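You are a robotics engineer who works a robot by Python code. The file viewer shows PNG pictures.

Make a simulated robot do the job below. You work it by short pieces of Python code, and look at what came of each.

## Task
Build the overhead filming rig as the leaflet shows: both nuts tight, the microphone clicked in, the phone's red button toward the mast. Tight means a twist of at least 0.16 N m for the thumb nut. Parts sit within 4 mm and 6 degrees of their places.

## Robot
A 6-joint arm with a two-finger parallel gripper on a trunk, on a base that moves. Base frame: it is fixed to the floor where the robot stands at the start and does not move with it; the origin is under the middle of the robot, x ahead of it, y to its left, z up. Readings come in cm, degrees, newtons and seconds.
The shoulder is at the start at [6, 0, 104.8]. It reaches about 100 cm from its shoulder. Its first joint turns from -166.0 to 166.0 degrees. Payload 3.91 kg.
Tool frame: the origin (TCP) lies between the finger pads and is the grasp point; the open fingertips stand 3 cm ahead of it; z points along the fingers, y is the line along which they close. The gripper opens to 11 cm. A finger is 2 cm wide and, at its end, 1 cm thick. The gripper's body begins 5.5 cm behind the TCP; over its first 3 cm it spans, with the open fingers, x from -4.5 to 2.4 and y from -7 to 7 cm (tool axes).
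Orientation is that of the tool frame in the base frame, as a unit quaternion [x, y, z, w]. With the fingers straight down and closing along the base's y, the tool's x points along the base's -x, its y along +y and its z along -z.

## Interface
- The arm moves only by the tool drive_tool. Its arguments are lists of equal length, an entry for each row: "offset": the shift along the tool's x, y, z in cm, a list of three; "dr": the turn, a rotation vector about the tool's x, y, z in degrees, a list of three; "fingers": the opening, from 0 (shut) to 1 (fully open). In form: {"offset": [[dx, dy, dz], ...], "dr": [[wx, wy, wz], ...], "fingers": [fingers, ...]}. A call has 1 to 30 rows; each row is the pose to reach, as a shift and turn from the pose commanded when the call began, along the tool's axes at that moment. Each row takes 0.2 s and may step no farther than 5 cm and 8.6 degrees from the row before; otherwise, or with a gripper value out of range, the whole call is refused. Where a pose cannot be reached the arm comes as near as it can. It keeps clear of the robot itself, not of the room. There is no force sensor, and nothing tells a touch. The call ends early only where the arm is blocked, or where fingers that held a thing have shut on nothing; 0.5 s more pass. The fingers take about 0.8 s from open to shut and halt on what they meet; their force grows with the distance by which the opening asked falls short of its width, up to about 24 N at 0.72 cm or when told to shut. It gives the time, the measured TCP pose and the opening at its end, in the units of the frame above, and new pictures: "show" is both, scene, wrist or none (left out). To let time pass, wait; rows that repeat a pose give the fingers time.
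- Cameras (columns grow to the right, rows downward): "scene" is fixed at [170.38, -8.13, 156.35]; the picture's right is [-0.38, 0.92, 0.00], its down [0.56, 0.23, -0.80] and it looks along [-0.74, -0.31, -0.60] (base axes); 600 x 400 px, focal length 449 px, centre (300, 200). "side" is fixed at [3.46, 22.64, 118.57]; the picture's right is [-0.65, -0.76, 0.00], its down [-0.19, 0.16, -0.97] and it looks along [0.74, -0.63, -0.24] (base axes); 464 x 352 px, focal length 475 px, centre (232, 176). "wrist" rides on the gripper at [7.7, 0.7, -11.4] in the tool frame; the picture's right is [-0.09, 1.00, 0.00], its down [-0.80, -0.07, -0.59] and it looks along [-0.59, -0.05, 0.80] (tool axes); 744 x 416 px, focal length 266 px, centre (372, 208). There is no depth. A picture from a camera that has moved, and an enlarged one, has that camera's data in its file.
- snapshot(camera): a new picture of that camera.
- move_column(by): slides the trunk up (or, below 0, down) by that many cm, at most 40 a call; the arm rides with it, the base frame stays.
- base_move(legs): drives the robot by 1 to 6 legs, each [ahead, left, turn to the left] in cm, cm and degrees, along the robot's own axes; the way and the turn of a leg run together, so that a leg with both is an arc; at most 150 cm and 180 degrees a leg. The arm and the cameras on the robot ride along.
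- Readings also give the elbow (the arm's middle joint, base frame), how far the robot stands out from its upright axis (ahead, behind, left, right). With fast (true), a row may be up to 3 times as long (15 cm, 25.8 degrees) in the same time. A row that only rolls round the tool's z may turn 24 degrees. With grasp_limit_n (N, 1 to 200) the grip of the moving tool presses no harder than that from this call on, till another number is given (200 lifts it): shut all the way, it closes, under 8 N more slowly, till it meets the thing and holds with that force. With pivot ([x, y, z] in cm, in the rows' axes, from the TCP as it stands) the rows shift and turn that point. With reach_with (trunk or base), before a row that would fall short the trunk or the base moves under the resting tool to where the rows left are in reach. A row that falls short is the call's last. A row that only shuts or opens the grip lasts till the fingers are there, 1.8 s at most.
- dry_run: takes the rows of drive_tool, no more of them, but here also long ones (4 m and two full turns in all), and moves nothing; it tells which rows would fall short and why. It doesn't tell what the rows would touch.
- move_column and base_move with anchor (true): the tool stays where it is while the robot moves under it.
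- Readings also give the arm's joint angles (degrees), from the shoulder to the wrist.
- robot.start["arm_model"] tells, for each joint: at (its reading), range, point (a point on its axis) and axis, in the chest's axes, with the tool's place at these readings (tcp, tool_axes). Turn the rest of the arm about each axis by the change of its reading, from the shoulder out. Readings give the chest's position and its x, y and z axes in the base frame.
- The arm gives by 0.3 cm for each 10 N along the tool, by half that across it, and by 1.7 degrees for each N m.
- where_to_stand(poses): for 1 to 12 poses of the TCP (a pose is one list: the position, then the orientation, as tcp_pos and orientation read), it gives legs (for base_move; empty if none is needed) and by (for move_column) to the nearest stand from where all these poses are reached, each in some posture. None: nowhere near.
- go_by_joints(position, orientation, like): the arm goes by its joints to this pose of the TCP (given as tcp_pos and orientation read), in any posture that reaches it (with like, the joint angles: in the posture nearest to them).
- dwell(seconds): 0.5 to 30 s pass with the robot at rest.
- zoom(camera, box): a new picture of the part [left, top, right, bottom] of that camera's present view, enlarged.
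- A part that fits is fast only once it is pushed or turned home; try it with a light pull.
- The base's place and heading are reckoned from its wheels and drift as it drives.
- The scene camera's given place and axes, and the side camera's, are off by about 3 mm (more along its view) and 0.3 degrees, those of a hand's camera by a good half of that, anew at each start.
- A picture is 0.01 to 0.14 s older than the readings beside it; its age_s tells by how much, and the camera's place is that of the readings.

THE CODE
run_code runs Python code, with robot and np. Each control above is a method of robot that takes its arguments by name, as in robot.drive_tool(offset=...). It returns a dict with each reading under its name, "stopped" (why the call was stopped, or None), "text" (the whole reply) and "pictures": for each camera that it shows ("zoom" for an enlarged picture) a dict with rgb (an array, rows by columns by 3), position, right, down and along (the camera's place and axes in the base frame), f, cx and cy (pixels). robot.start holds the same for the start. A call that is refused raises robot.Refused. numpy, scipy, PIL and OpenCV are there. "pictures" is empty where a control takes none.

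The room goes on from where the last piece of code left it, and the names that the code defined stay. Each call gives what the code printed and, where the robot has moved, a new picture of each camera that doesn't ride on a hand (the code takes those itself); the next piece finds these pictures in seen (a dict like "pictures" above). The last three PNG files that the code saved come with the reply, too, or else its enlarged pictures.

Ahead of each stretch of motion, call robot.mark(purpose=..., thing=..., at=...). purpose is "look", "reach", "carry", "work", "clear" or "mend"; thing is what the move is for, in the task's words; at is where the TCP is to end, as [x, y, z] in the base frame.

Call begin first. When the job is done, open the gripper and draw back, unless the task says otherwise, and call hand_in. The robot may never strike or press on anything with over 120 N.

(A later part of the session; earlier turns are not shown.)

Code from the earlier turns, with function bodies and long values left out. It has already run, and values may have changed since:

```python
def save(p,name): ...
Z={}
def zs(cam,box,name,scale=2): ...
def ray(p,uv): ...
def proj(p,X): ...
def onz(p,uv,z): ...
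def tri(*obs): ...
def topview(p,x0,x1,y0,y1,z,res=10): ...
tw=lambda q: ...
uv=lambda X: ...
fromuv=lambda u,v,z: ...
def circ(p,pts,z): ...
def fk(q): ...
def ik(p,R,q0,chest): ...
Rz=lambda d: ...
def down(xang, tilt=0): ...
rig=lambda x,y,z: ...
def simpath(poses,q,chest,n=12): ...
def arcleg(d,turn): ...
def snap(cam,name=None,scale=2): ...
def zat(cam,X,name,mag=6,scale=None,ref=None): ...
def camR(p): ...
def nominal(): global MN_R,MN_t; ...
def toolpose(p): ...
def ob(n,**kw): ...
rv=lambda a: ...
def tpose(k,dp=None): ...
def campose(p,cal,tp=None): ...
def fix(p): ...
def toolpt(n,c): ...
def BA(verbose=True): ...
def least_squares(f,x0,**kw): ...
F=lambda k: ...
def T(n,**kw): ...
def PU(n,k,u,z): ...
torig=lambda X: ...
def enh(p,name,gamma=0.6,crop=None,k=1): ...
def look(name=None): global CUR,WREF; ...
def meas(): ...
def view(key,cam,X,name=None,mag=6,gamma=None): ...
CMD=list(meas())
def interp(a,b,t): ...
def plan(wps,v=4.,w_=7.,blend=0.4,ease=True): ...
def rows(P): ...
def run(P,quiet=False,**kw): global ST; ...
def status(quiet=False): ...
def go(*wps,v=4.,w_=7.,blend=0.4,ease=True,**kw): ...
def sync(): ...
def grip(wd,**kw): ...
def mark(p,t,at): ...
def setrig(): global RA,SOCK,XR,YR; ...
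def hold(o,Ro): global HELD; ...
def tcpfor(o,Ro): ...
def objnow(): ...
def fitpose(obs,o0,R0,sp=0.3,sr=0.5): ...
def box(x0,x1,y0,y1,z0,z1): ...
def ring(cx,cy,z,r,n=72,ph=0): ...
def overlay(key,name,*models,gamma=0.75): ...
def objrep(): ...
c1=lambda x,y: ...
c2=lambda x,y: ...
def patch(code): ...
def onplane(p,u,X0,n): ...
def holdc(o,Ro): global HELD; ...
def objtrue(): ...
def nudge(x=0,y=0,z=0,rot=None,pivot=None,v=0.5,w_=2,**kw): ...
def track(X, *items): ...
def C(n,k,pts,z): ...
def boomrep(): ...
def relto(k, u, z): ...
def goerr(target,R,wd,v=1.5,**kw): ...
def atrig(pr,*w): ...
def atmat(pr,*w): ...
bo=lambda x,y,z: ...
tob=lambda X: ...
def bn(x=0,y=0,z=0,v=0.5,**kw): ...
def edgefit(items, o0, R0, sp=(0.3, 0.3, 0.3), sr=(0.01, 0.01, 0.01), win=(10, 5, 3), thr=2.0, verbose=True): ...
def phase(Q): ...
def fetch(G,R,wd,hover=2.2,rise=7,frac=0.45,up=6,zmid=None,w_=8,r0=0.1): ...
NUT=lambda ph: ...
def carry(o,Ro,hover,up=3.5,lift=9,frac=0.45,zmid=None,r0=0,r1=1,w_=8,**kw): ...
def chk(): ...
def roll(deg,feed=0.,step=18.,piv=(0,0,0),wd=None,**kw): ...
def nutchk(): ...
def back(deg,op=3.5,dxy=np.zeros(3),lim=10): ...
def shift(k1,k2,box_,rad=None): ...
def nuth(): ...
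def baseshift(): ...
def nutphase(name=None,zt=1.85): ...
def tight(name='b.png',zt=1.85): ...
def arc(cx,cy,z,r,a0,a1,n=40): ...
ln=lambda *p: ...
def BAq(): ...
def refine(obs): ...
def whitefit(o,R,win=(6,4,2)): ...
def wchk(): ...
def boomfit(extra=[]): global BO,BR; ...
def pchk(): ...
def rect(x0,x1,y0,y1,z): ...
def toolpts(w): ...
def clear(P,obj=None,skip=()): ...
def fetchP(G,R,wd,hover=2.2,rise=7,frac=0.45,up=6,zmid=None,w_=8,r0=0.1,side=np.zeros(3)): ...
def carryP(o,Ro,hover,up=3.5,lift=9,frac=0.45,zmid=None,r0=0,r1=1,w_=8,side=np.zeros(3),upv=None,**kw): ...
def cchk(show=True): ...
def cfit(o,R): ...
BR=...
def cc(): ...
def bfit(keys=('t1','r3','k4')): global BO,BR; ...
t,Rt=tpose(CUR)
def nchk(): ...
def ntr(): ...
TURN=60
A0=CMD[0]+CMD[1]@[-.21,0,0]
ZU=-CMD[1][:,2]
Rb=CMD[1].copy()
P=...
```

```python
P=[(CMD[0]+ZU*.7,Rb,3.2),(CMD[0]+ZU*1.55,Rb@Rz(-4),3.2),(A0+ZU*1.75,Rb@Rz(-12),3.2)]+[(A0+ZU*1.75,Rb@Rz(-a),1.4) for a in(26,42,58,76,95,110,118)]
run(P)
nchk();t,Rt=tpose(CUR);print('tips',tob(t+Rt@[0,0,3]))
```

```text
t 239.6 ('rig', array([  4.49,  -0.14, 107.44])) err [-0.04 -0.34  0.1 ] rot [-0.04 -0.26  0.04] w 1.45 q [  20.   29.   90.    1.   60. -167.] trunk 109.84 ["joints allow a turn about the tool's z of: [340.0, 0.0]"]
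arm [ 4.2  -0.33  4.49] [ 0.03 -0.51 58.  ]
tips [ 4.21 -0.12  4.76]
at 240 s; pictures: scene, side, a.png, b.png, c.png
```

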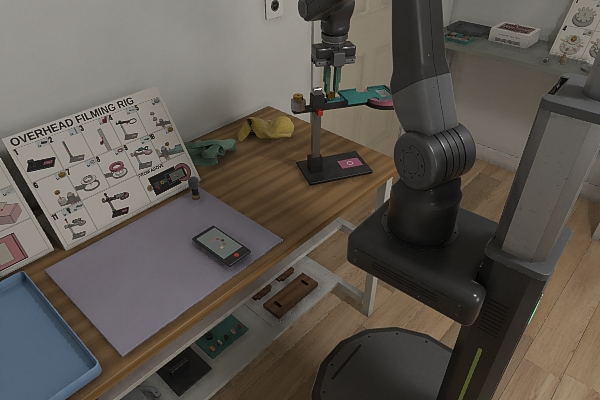

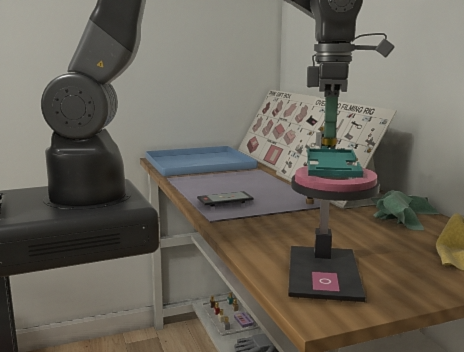

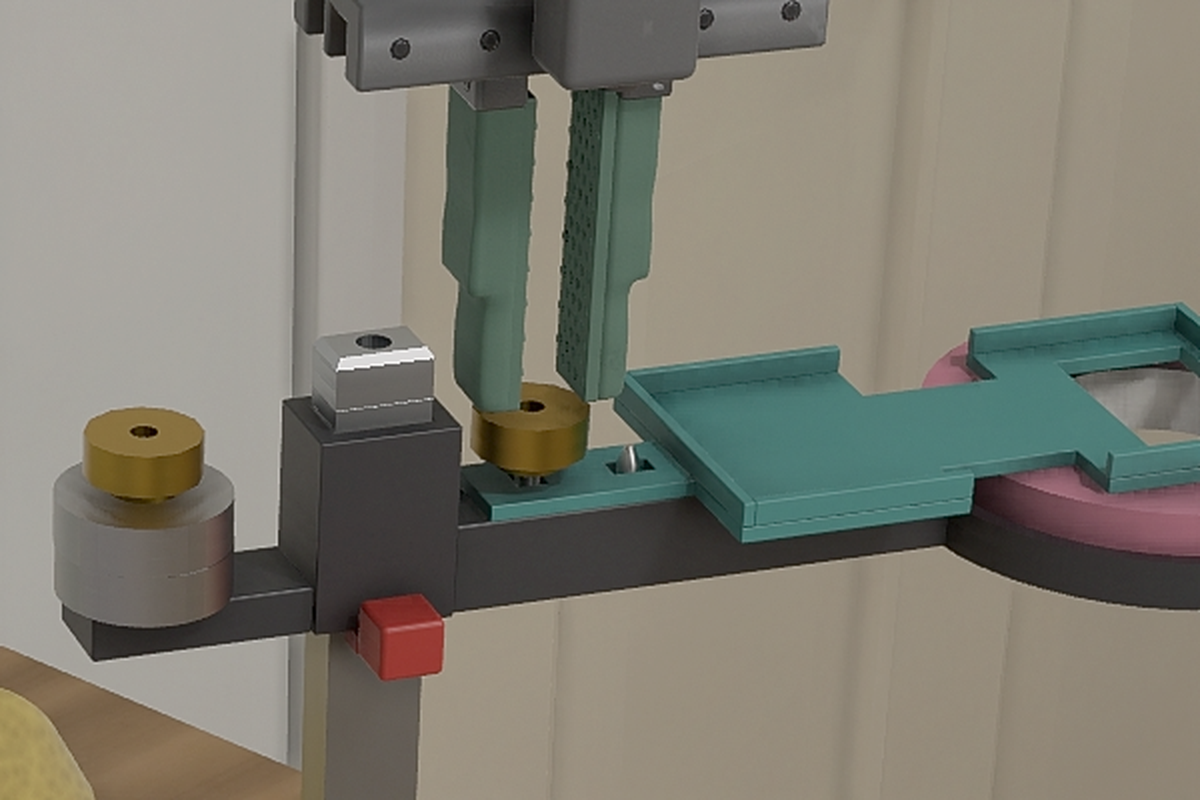

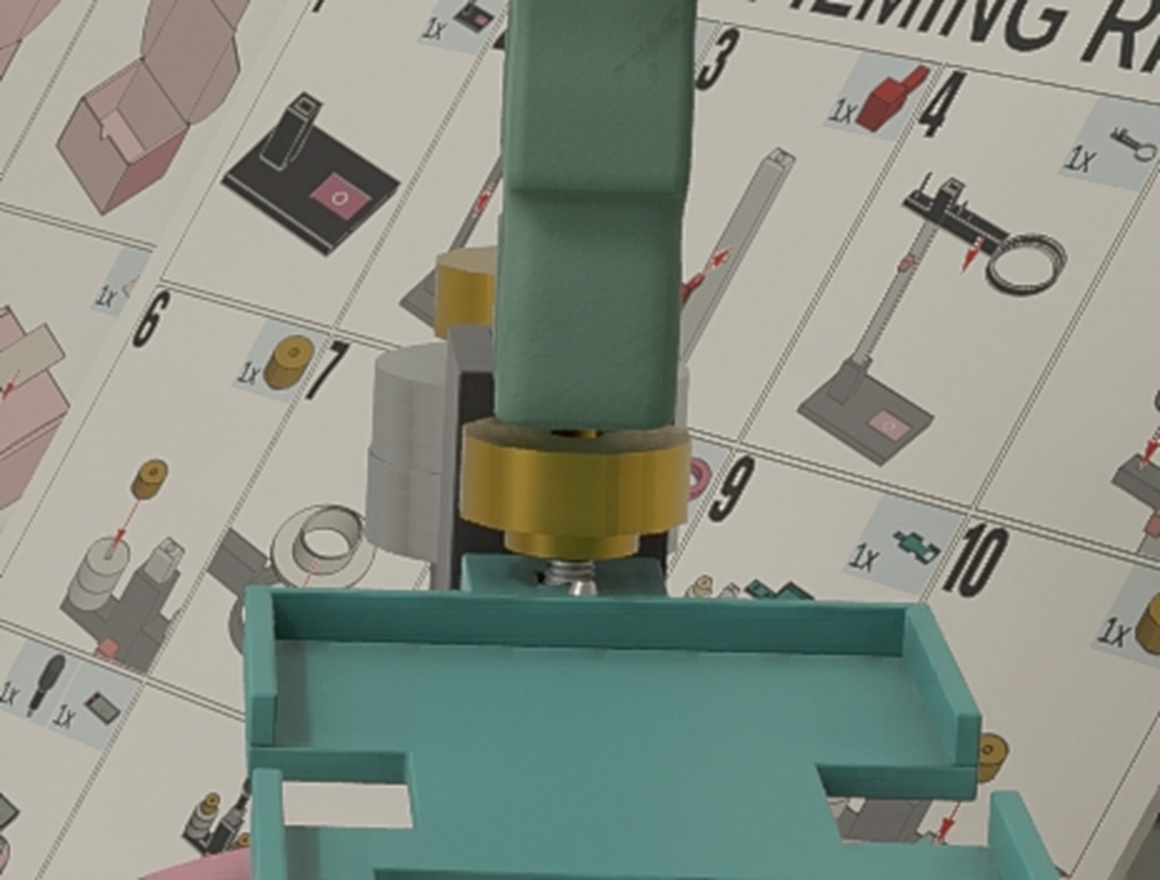

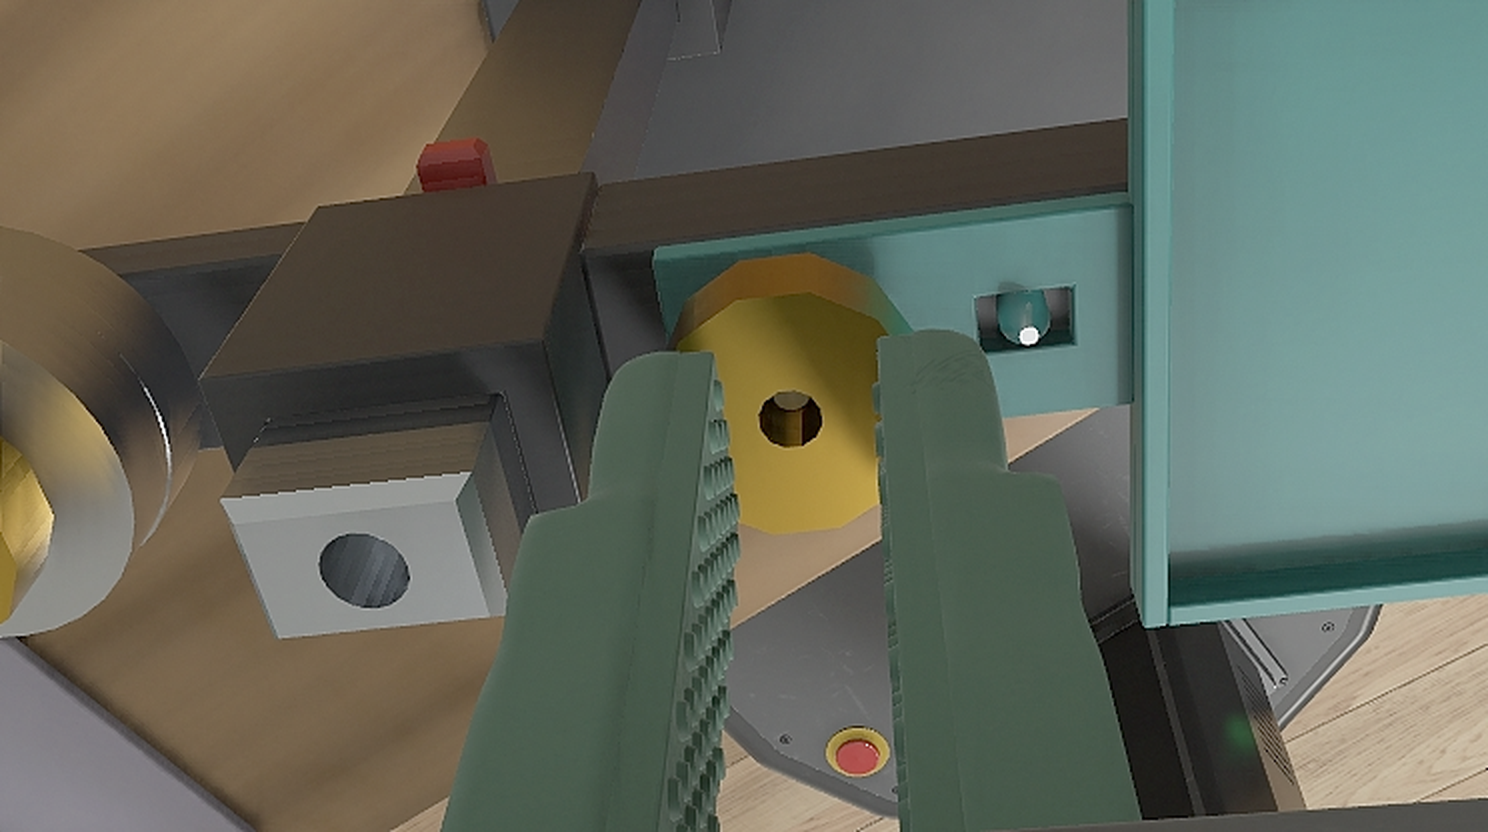

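```python
Z['s0']=Z['t2'];Z['s0s']=Z['t1']
N2=T('nut',t1=(531.5,406.5),t2=(577,433),t3=(790.5,418.5));print(tob(N2))
Xw=onplane(F('t3'),(790.5,418.5),N2,BR[:,2]);d=BR.T@(Xw-(t+Rt@[0,0,3]));print('nut rel tips',d)
def nutdrop():
    a,c=shift('s0','t2',(466,450,690,538),60);b,c2=shift('s0','t2',(260,590,930,650),40);print('nut px',a,c,'wall px',b,c2,'drop cm %.3f'%((a[1]-b[1]*.7)/82.5))
bn(-0.1,0.03,-0.5,v=.3)
roll(334,feed=0.09,step=22);TURN+=334
nchk();nutdrop();t,Rt=tpose(CUR);print('tips',tob(t+Rt@[0,0,3]))
```

```text
nut xyz [ 58.03 -45.98 104.13] uv [ 70.44 -22.82 104.13] rig [  4.26  -0.08 104.13] [0.04 0.02 0.05]
[ 4.03 -0.08  4.45]
nut rel tips [-0.15  0.01 -0.32]
t 240.7 ('rig', array([  4.32,   0.02, 107.09])) err [-0.1  -0.21  0.25] rot [-0.16 -0.19 -0.03] w 1.45 q [  20.   29.   90.    1.   60. -167.] trunk 109.84 ["joints allow a turn about the tool's z of: [340.0, 0.0]"]
t 244.5 ('rig', array([  4.28,  -0.1 , 107.06])) err [-0.14 -0.33  0.31] rot [-0.19 -0.1  -0.28] w 1.44 q [ 20.  30.  90.   1.  60. 168.] trunk 109.84 ["joints allow a turn about the tool's z of: [0.0, -340.0]"]
arm [ 4.09 -0.28  4.11] [-0.09 -0.29 83.67]
nut px [14.68  5.25] 0.98 wall px [14.11  1.12] 0.93 drop cm 0.054
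tips [ 4.   -0.09  4.38]
at 244 s; pictures: scene, side, a.png, b.png, c.png
```

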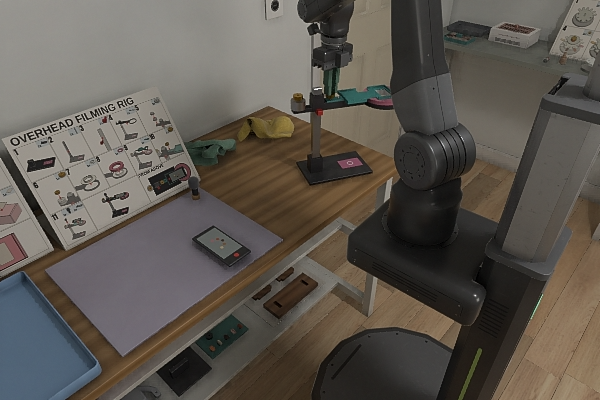

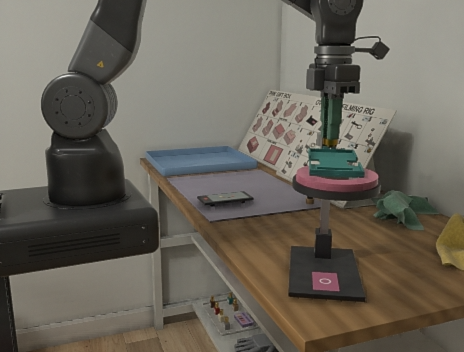

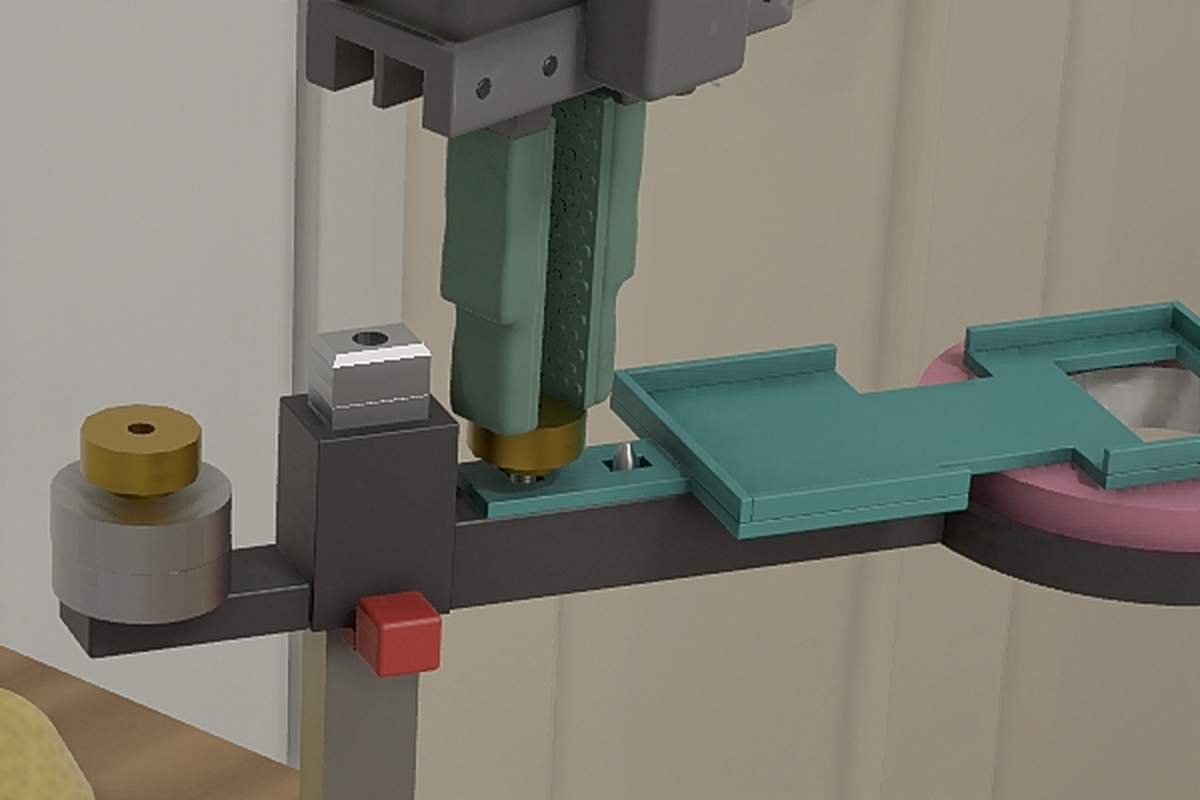

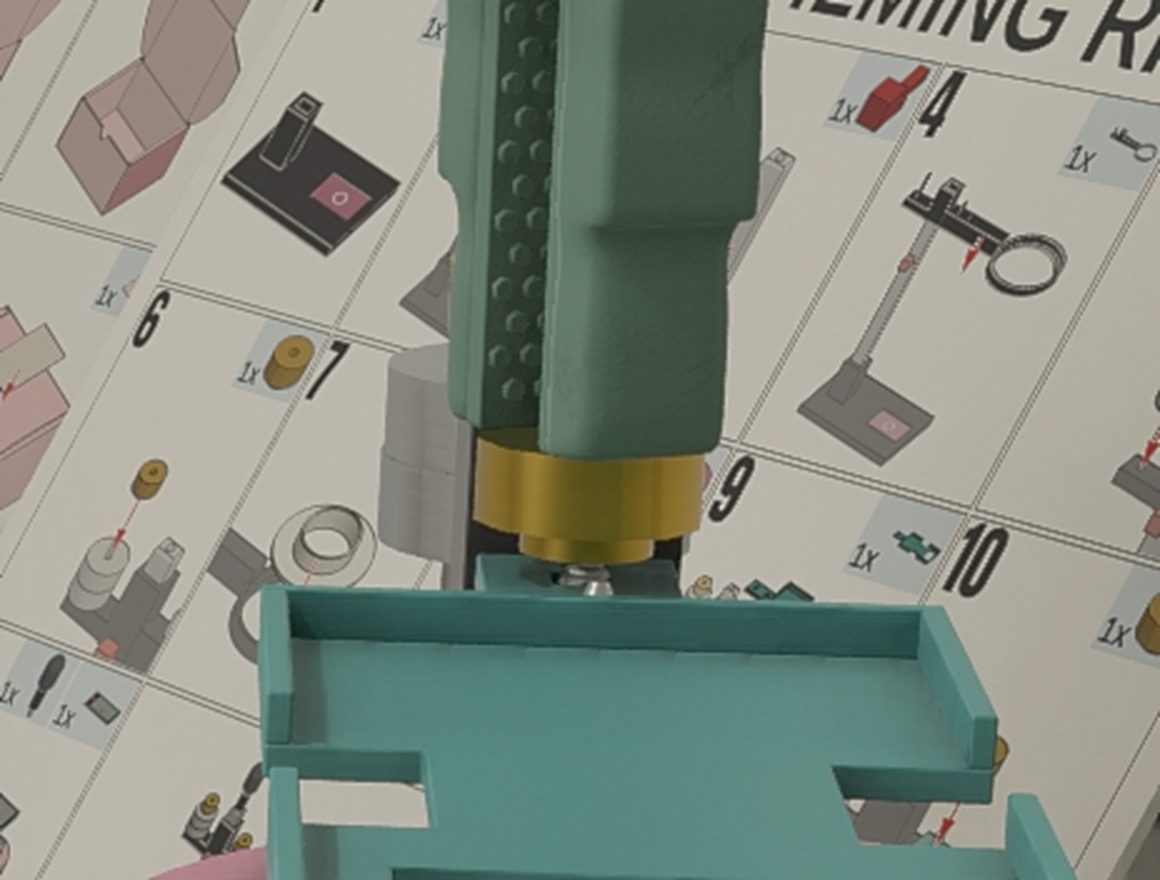

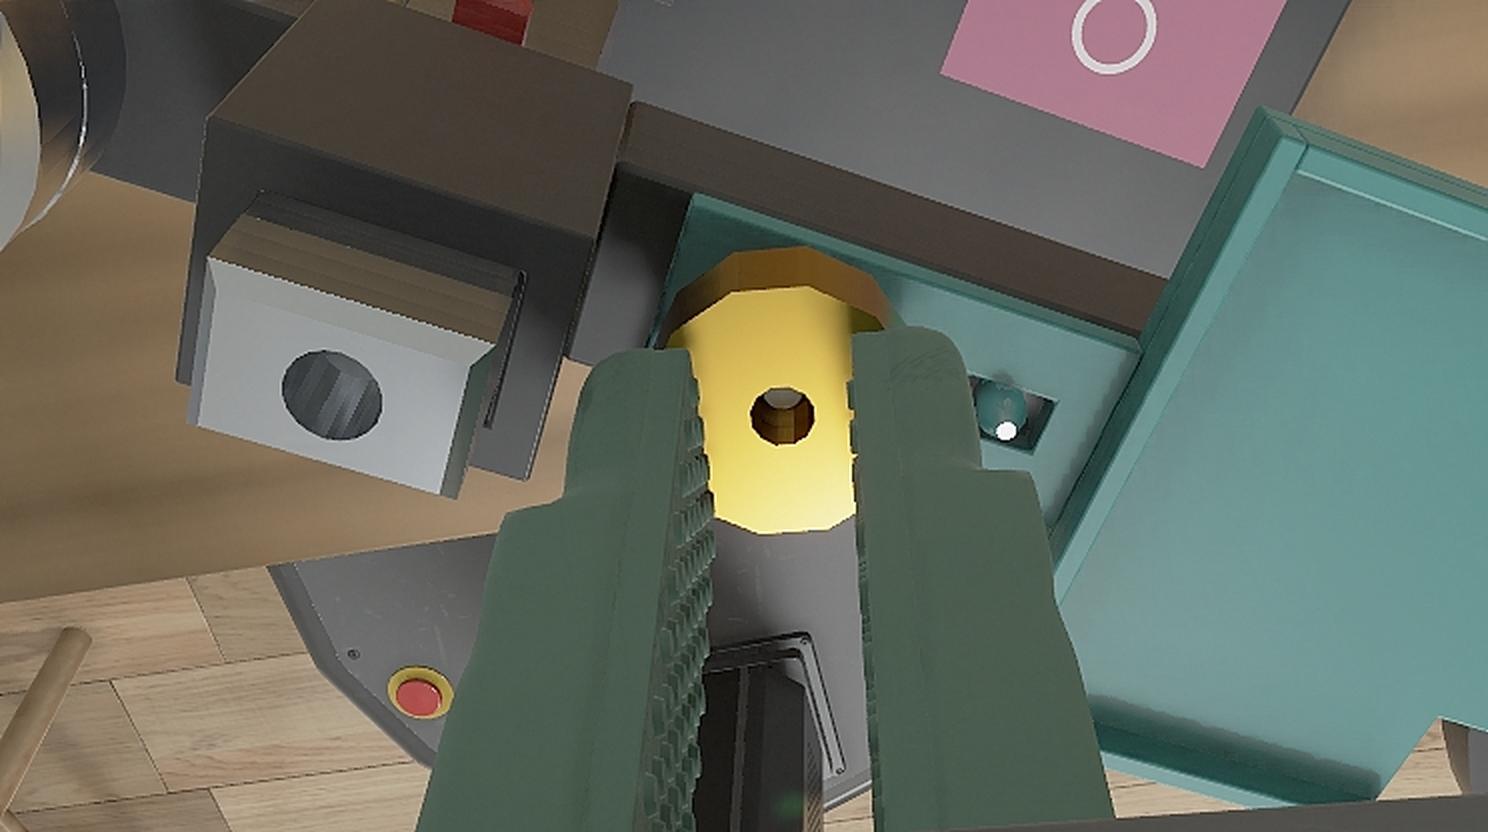

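```python
def spin(deg=334,dx=0,dy=0,dz=0,backdeg=334):
    p0=CMD[0].copy();R0=CMD[1].copy();up=p0+ZU*.5+BR@[dx,dy,0]
    n=int(np.ceil((backdeg-8)/23.3))+1;wt=np.ones(n);wt[0]=wt[-1]=.5
    P=[(p0+ZU*.35,R0,1.4),(up,R0@Rz(-2),1.4)]+[(up,R0@Rz(-2-(backdeg-8)*s),1.4) for s in np.cumsum(wt)/wt.sum()]
    R1=R0@Rz(-backdeg);P+=[(up-ZU*.15,R1,1.4),(up-ZU*(.5+dz),R1,1.4)]
    run(P);roll(deg,feed=0.1*deg/360,step=22)
spin(dx=.02,dy=-.05);TURN+=334
nchk();nutdrop();print(baseshift())
```

```text
t 248.6 ('rig', array([  4.31,   0.  , 106.98])) err [-0.13 -0.17  0.23] rot [-0.25 -0.12 -0.03] w 1.49 q [  20.   30.   90.    1.   60. -167.] trunk 109.84 ["joints allow a turn about the tool's z of: [340.0, 0.0]"]
t 252.3 ('rig', array([  4.4 ,   0.02, 106.99])) err [-0.04 -0.16  0.33] rot [-0.47  0.09 -0.4 ] w 1.48 q [ 20.  30.  90.   1.  60. 167.] trunk 109.83 ["joints allow a turn about the tool's z of: [0.0, -340.0]"]
arm [ 4.19 -0.18  4.04] [-0.18  0.07 83.55]
nut px [ 6.15 11.21] 0.95 wall px [3.93 0.87] 0.98 drop cm 0.129
(array([-0.01,  0.02]), array([-0.31, -0.29]))
at 252 s; pictures: scene, side, a.png, b.png, c.png
```

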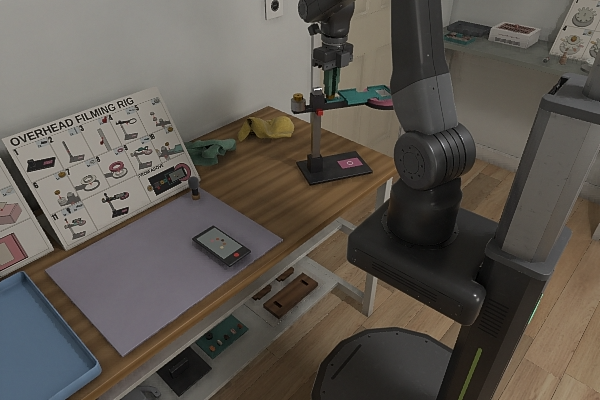

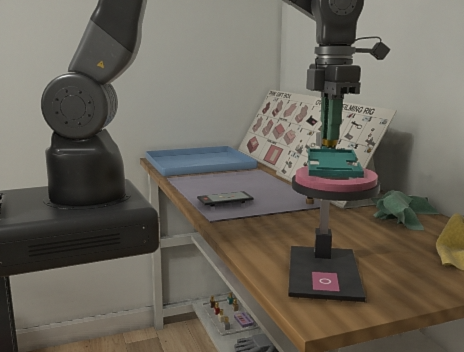

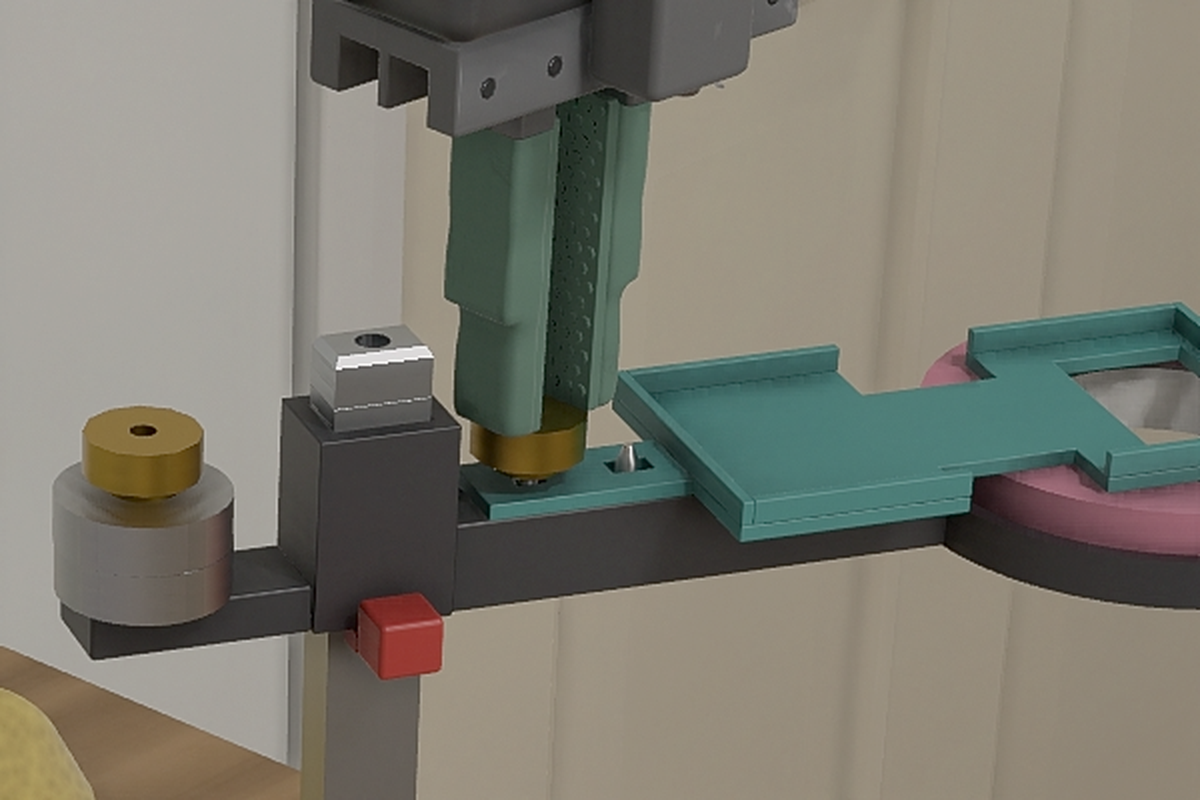

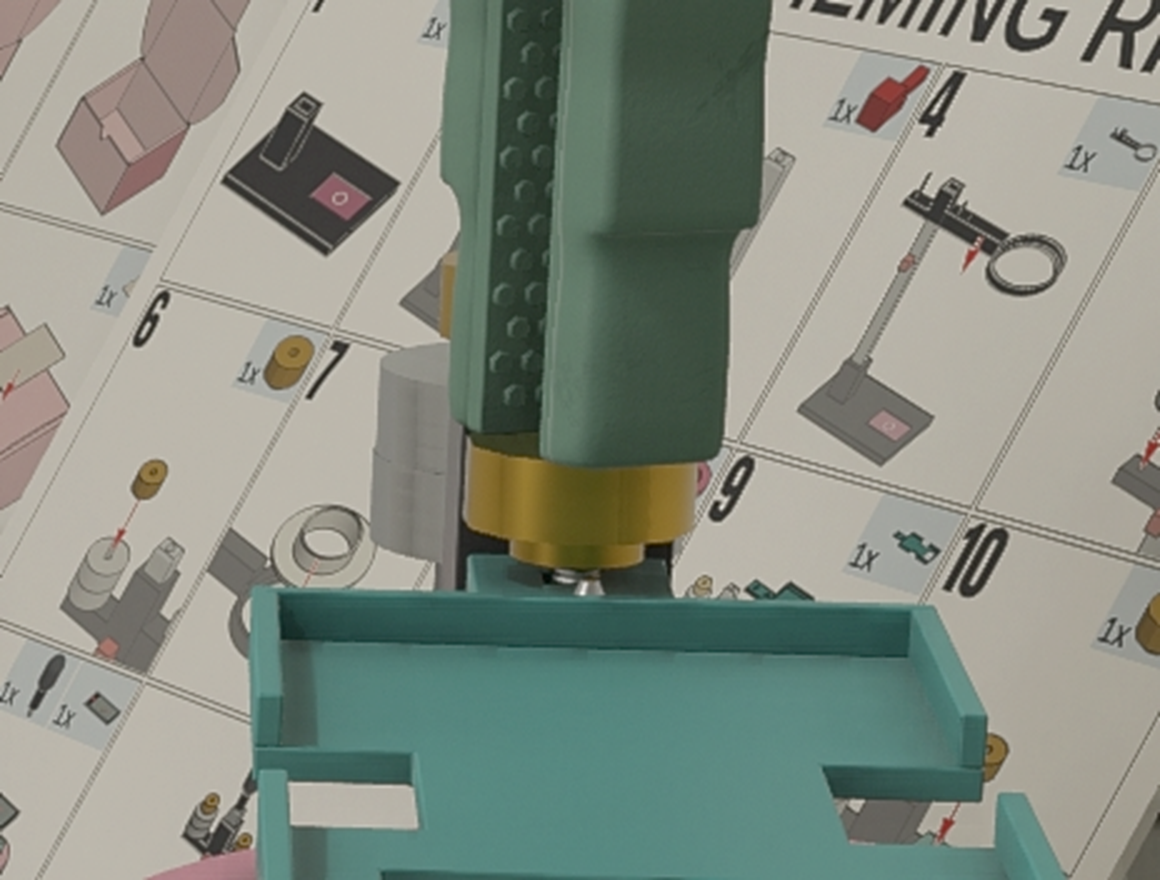

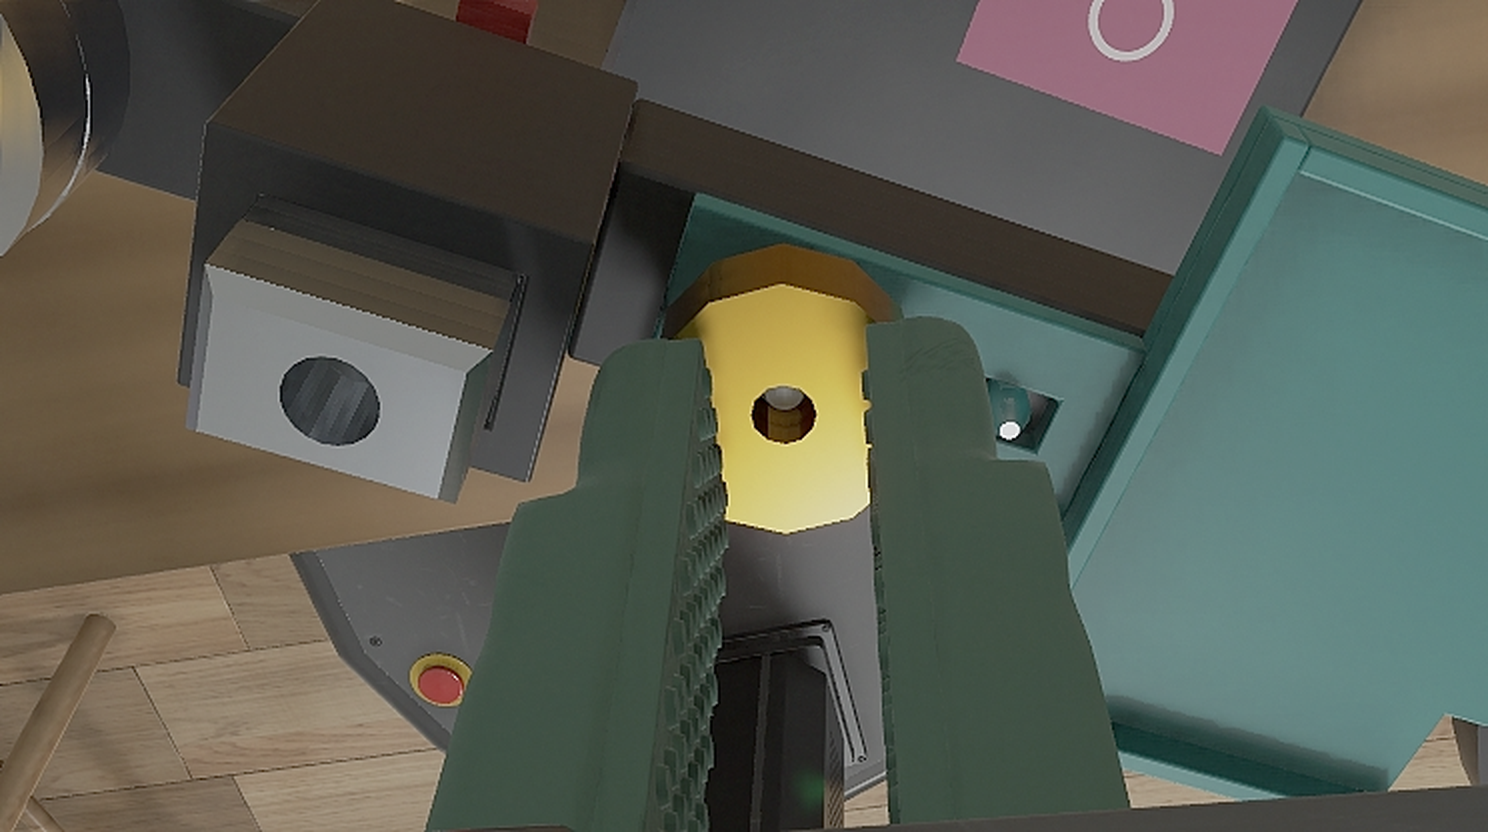

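```python
spin(dx=-.03,dy=0,dz=.1);TURN+=334
nchk();nutdrop();print(baseshift())
```

```text
t 256.3 ('rig', array([  4.39,  -0.15, 107.06])) err [-0.02 -0.33  0.5 ] rot [-0.35  0.08  0.05] w 1.49 q [  20.   30.   90.    1.   60. -167.] trunk 109.85 ["joints allow a turn about the tool's z of: [340.0, 0.0]"]
t 260.0 ('rig', array([  4.28,   0.05, 106.93])) err [-0.12 -0.13  0.46] rot [-0.25 -0.01 -0.04] w 1.42 q [ 20.  30.  90.   1.  60. 167.] trunk 109.83 ["joints allow a turn about the tool's z of: [0.0, -340.0]"]
arm [ 4.08 -0.13  3.97] [-0.08 -0.17 83.91]
nut px [15.57 16.27] 0.96 wall px [15.98  0.64] 0.92 drop cm 0.192
(array([-0.  ,  0.02]), array([-0.31, -0.31]))
at 260 s; pictures: scene, side, a.png, b.png, c.png
```

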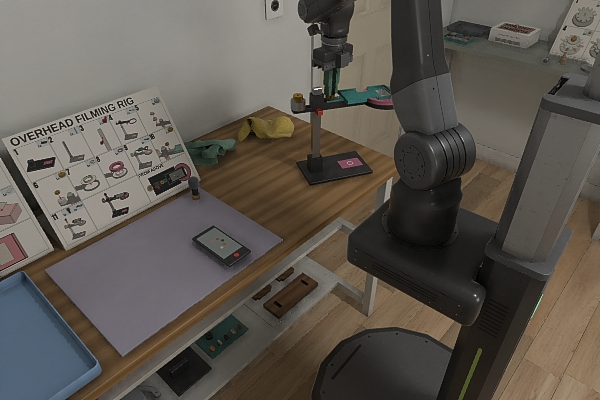

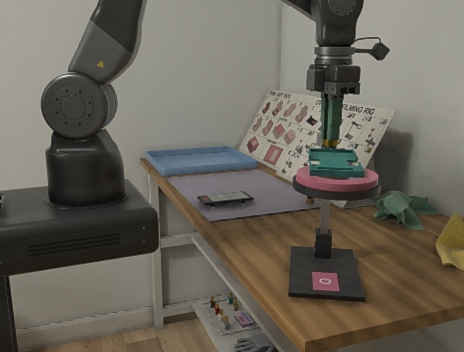

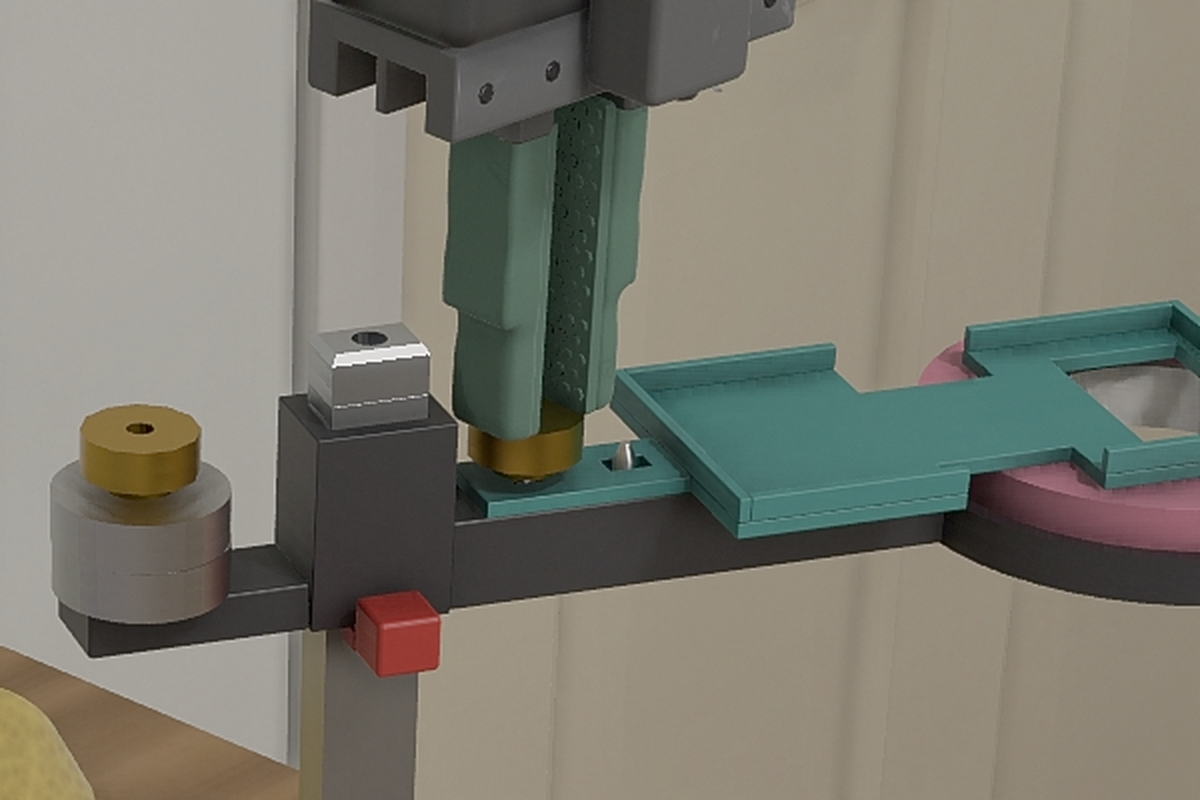

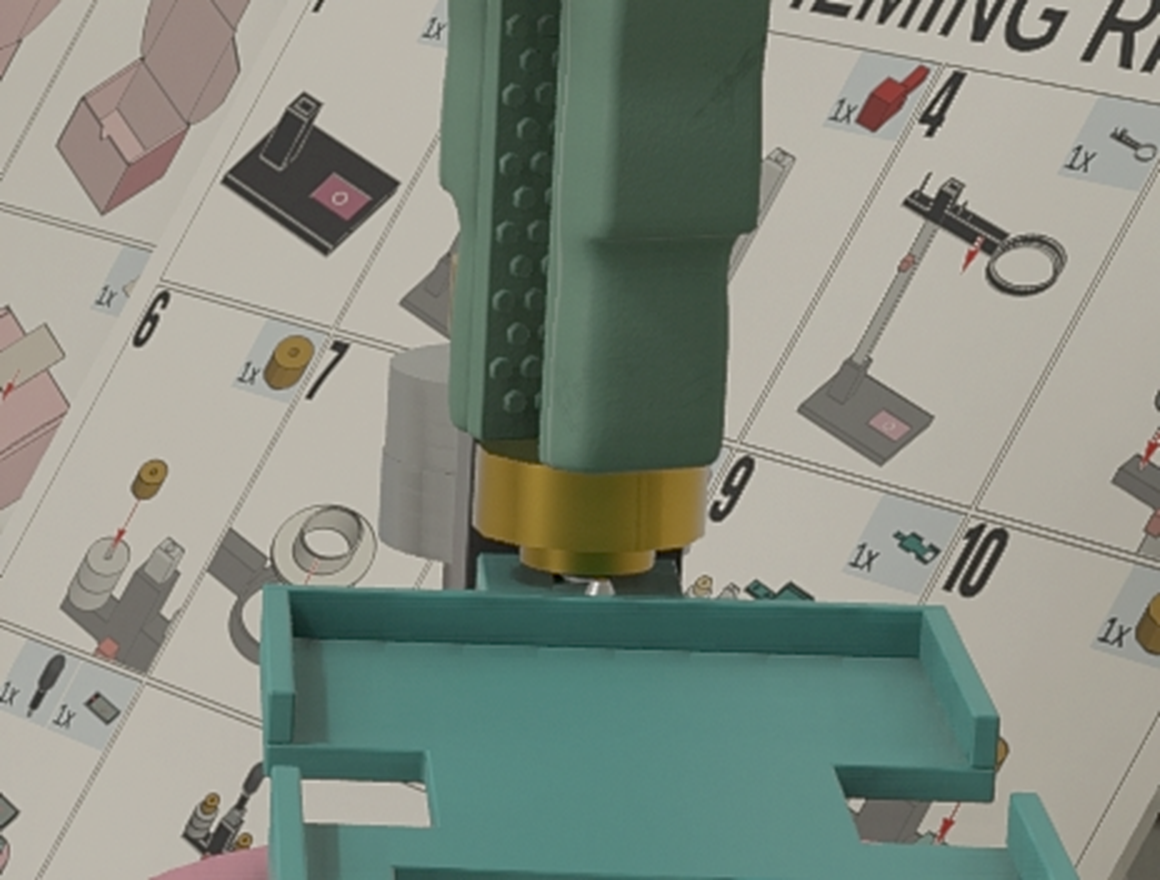

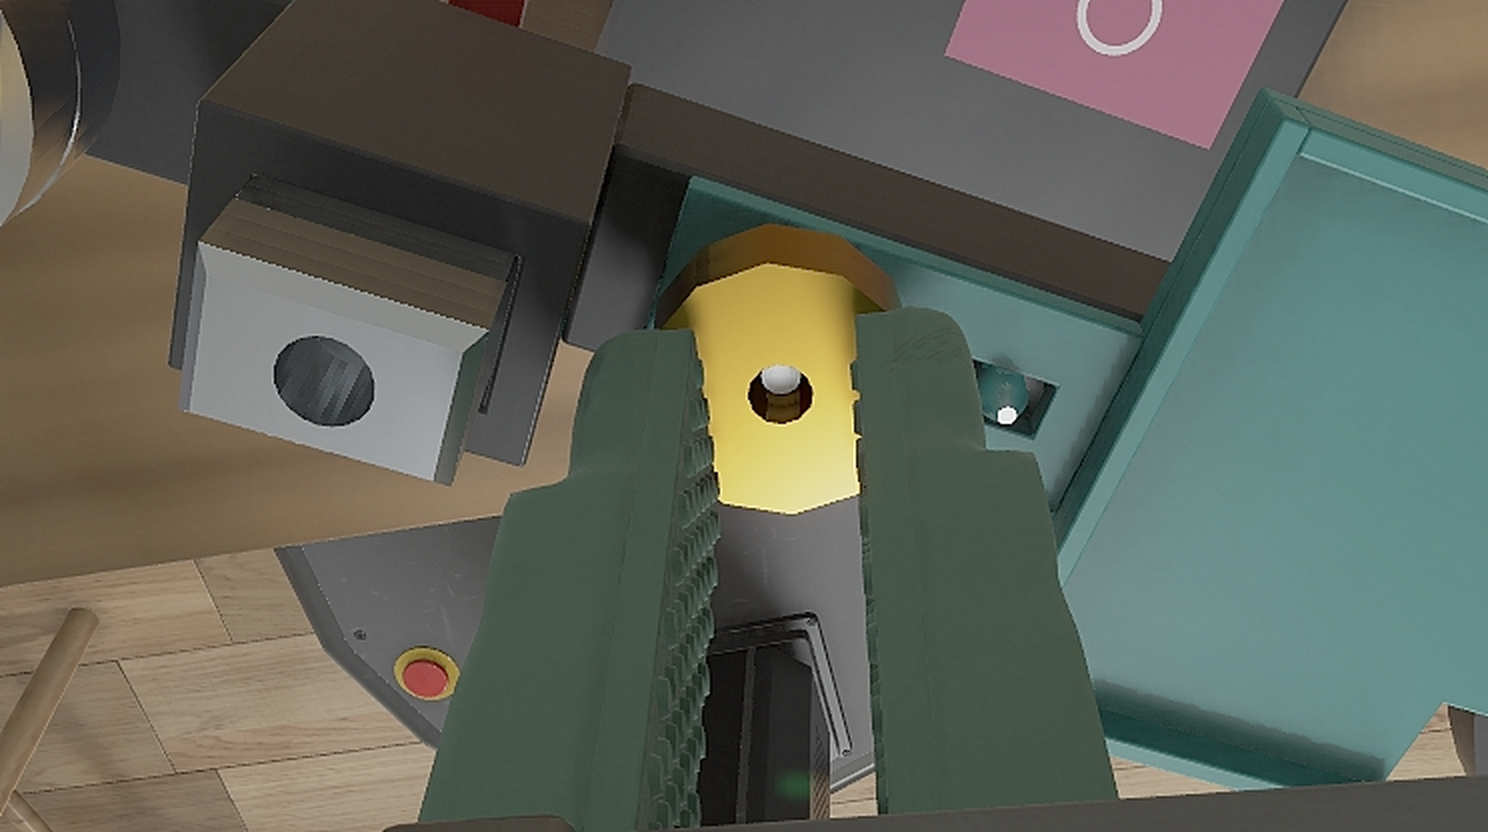

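```python
spin(dx=0,dy=-.02,dz=-.05);TURN+=334
nchk();nutdrop();print(baseshift());print('hoop',shift('pa2','r3',(80,640,1090,720),60))
enh(Z['t2'],'b.png',.7,(430,420,740,620),4)
```

```text
t 264.4 ('rig', array([  4.31,  -0.01, 107.07])) err [-0.1  -0.17  0.55] rot [-0.42  0.14  0.1 ] w 1.43 q [  20.   30.   90.    1.   60. -167.] trunk 109.85 ["joints allow a turn about the tool's z of: [340.0, 0.0]"]
t 268.2 ('rig', array([  4.28,  -0.01, 106.82])) err [-0.13 -0.17  0.39] rot [ 0.04  0.08 -0.37] w 1.44 q [ 20.  30.  90.   1.  59. 167.] trunk 109.84 ["joints allow a turn about the tool's z of: [0.0, -340.0]"]
arm [ 4.07 -0.18  3.86] [ 0.23 -0.31 83.59]
nut px [-2.82 23.51] 0.94 wall px [-0.71  1.72] 0.98 drop cm 0.270
(array([-0.01,  0.01]), array([-0.31, -0.29]))
hoop (array([-1.51,  5.48]), 0.98)
at 268 s; pictures: scene, side, a.png, c.png, b.png
```

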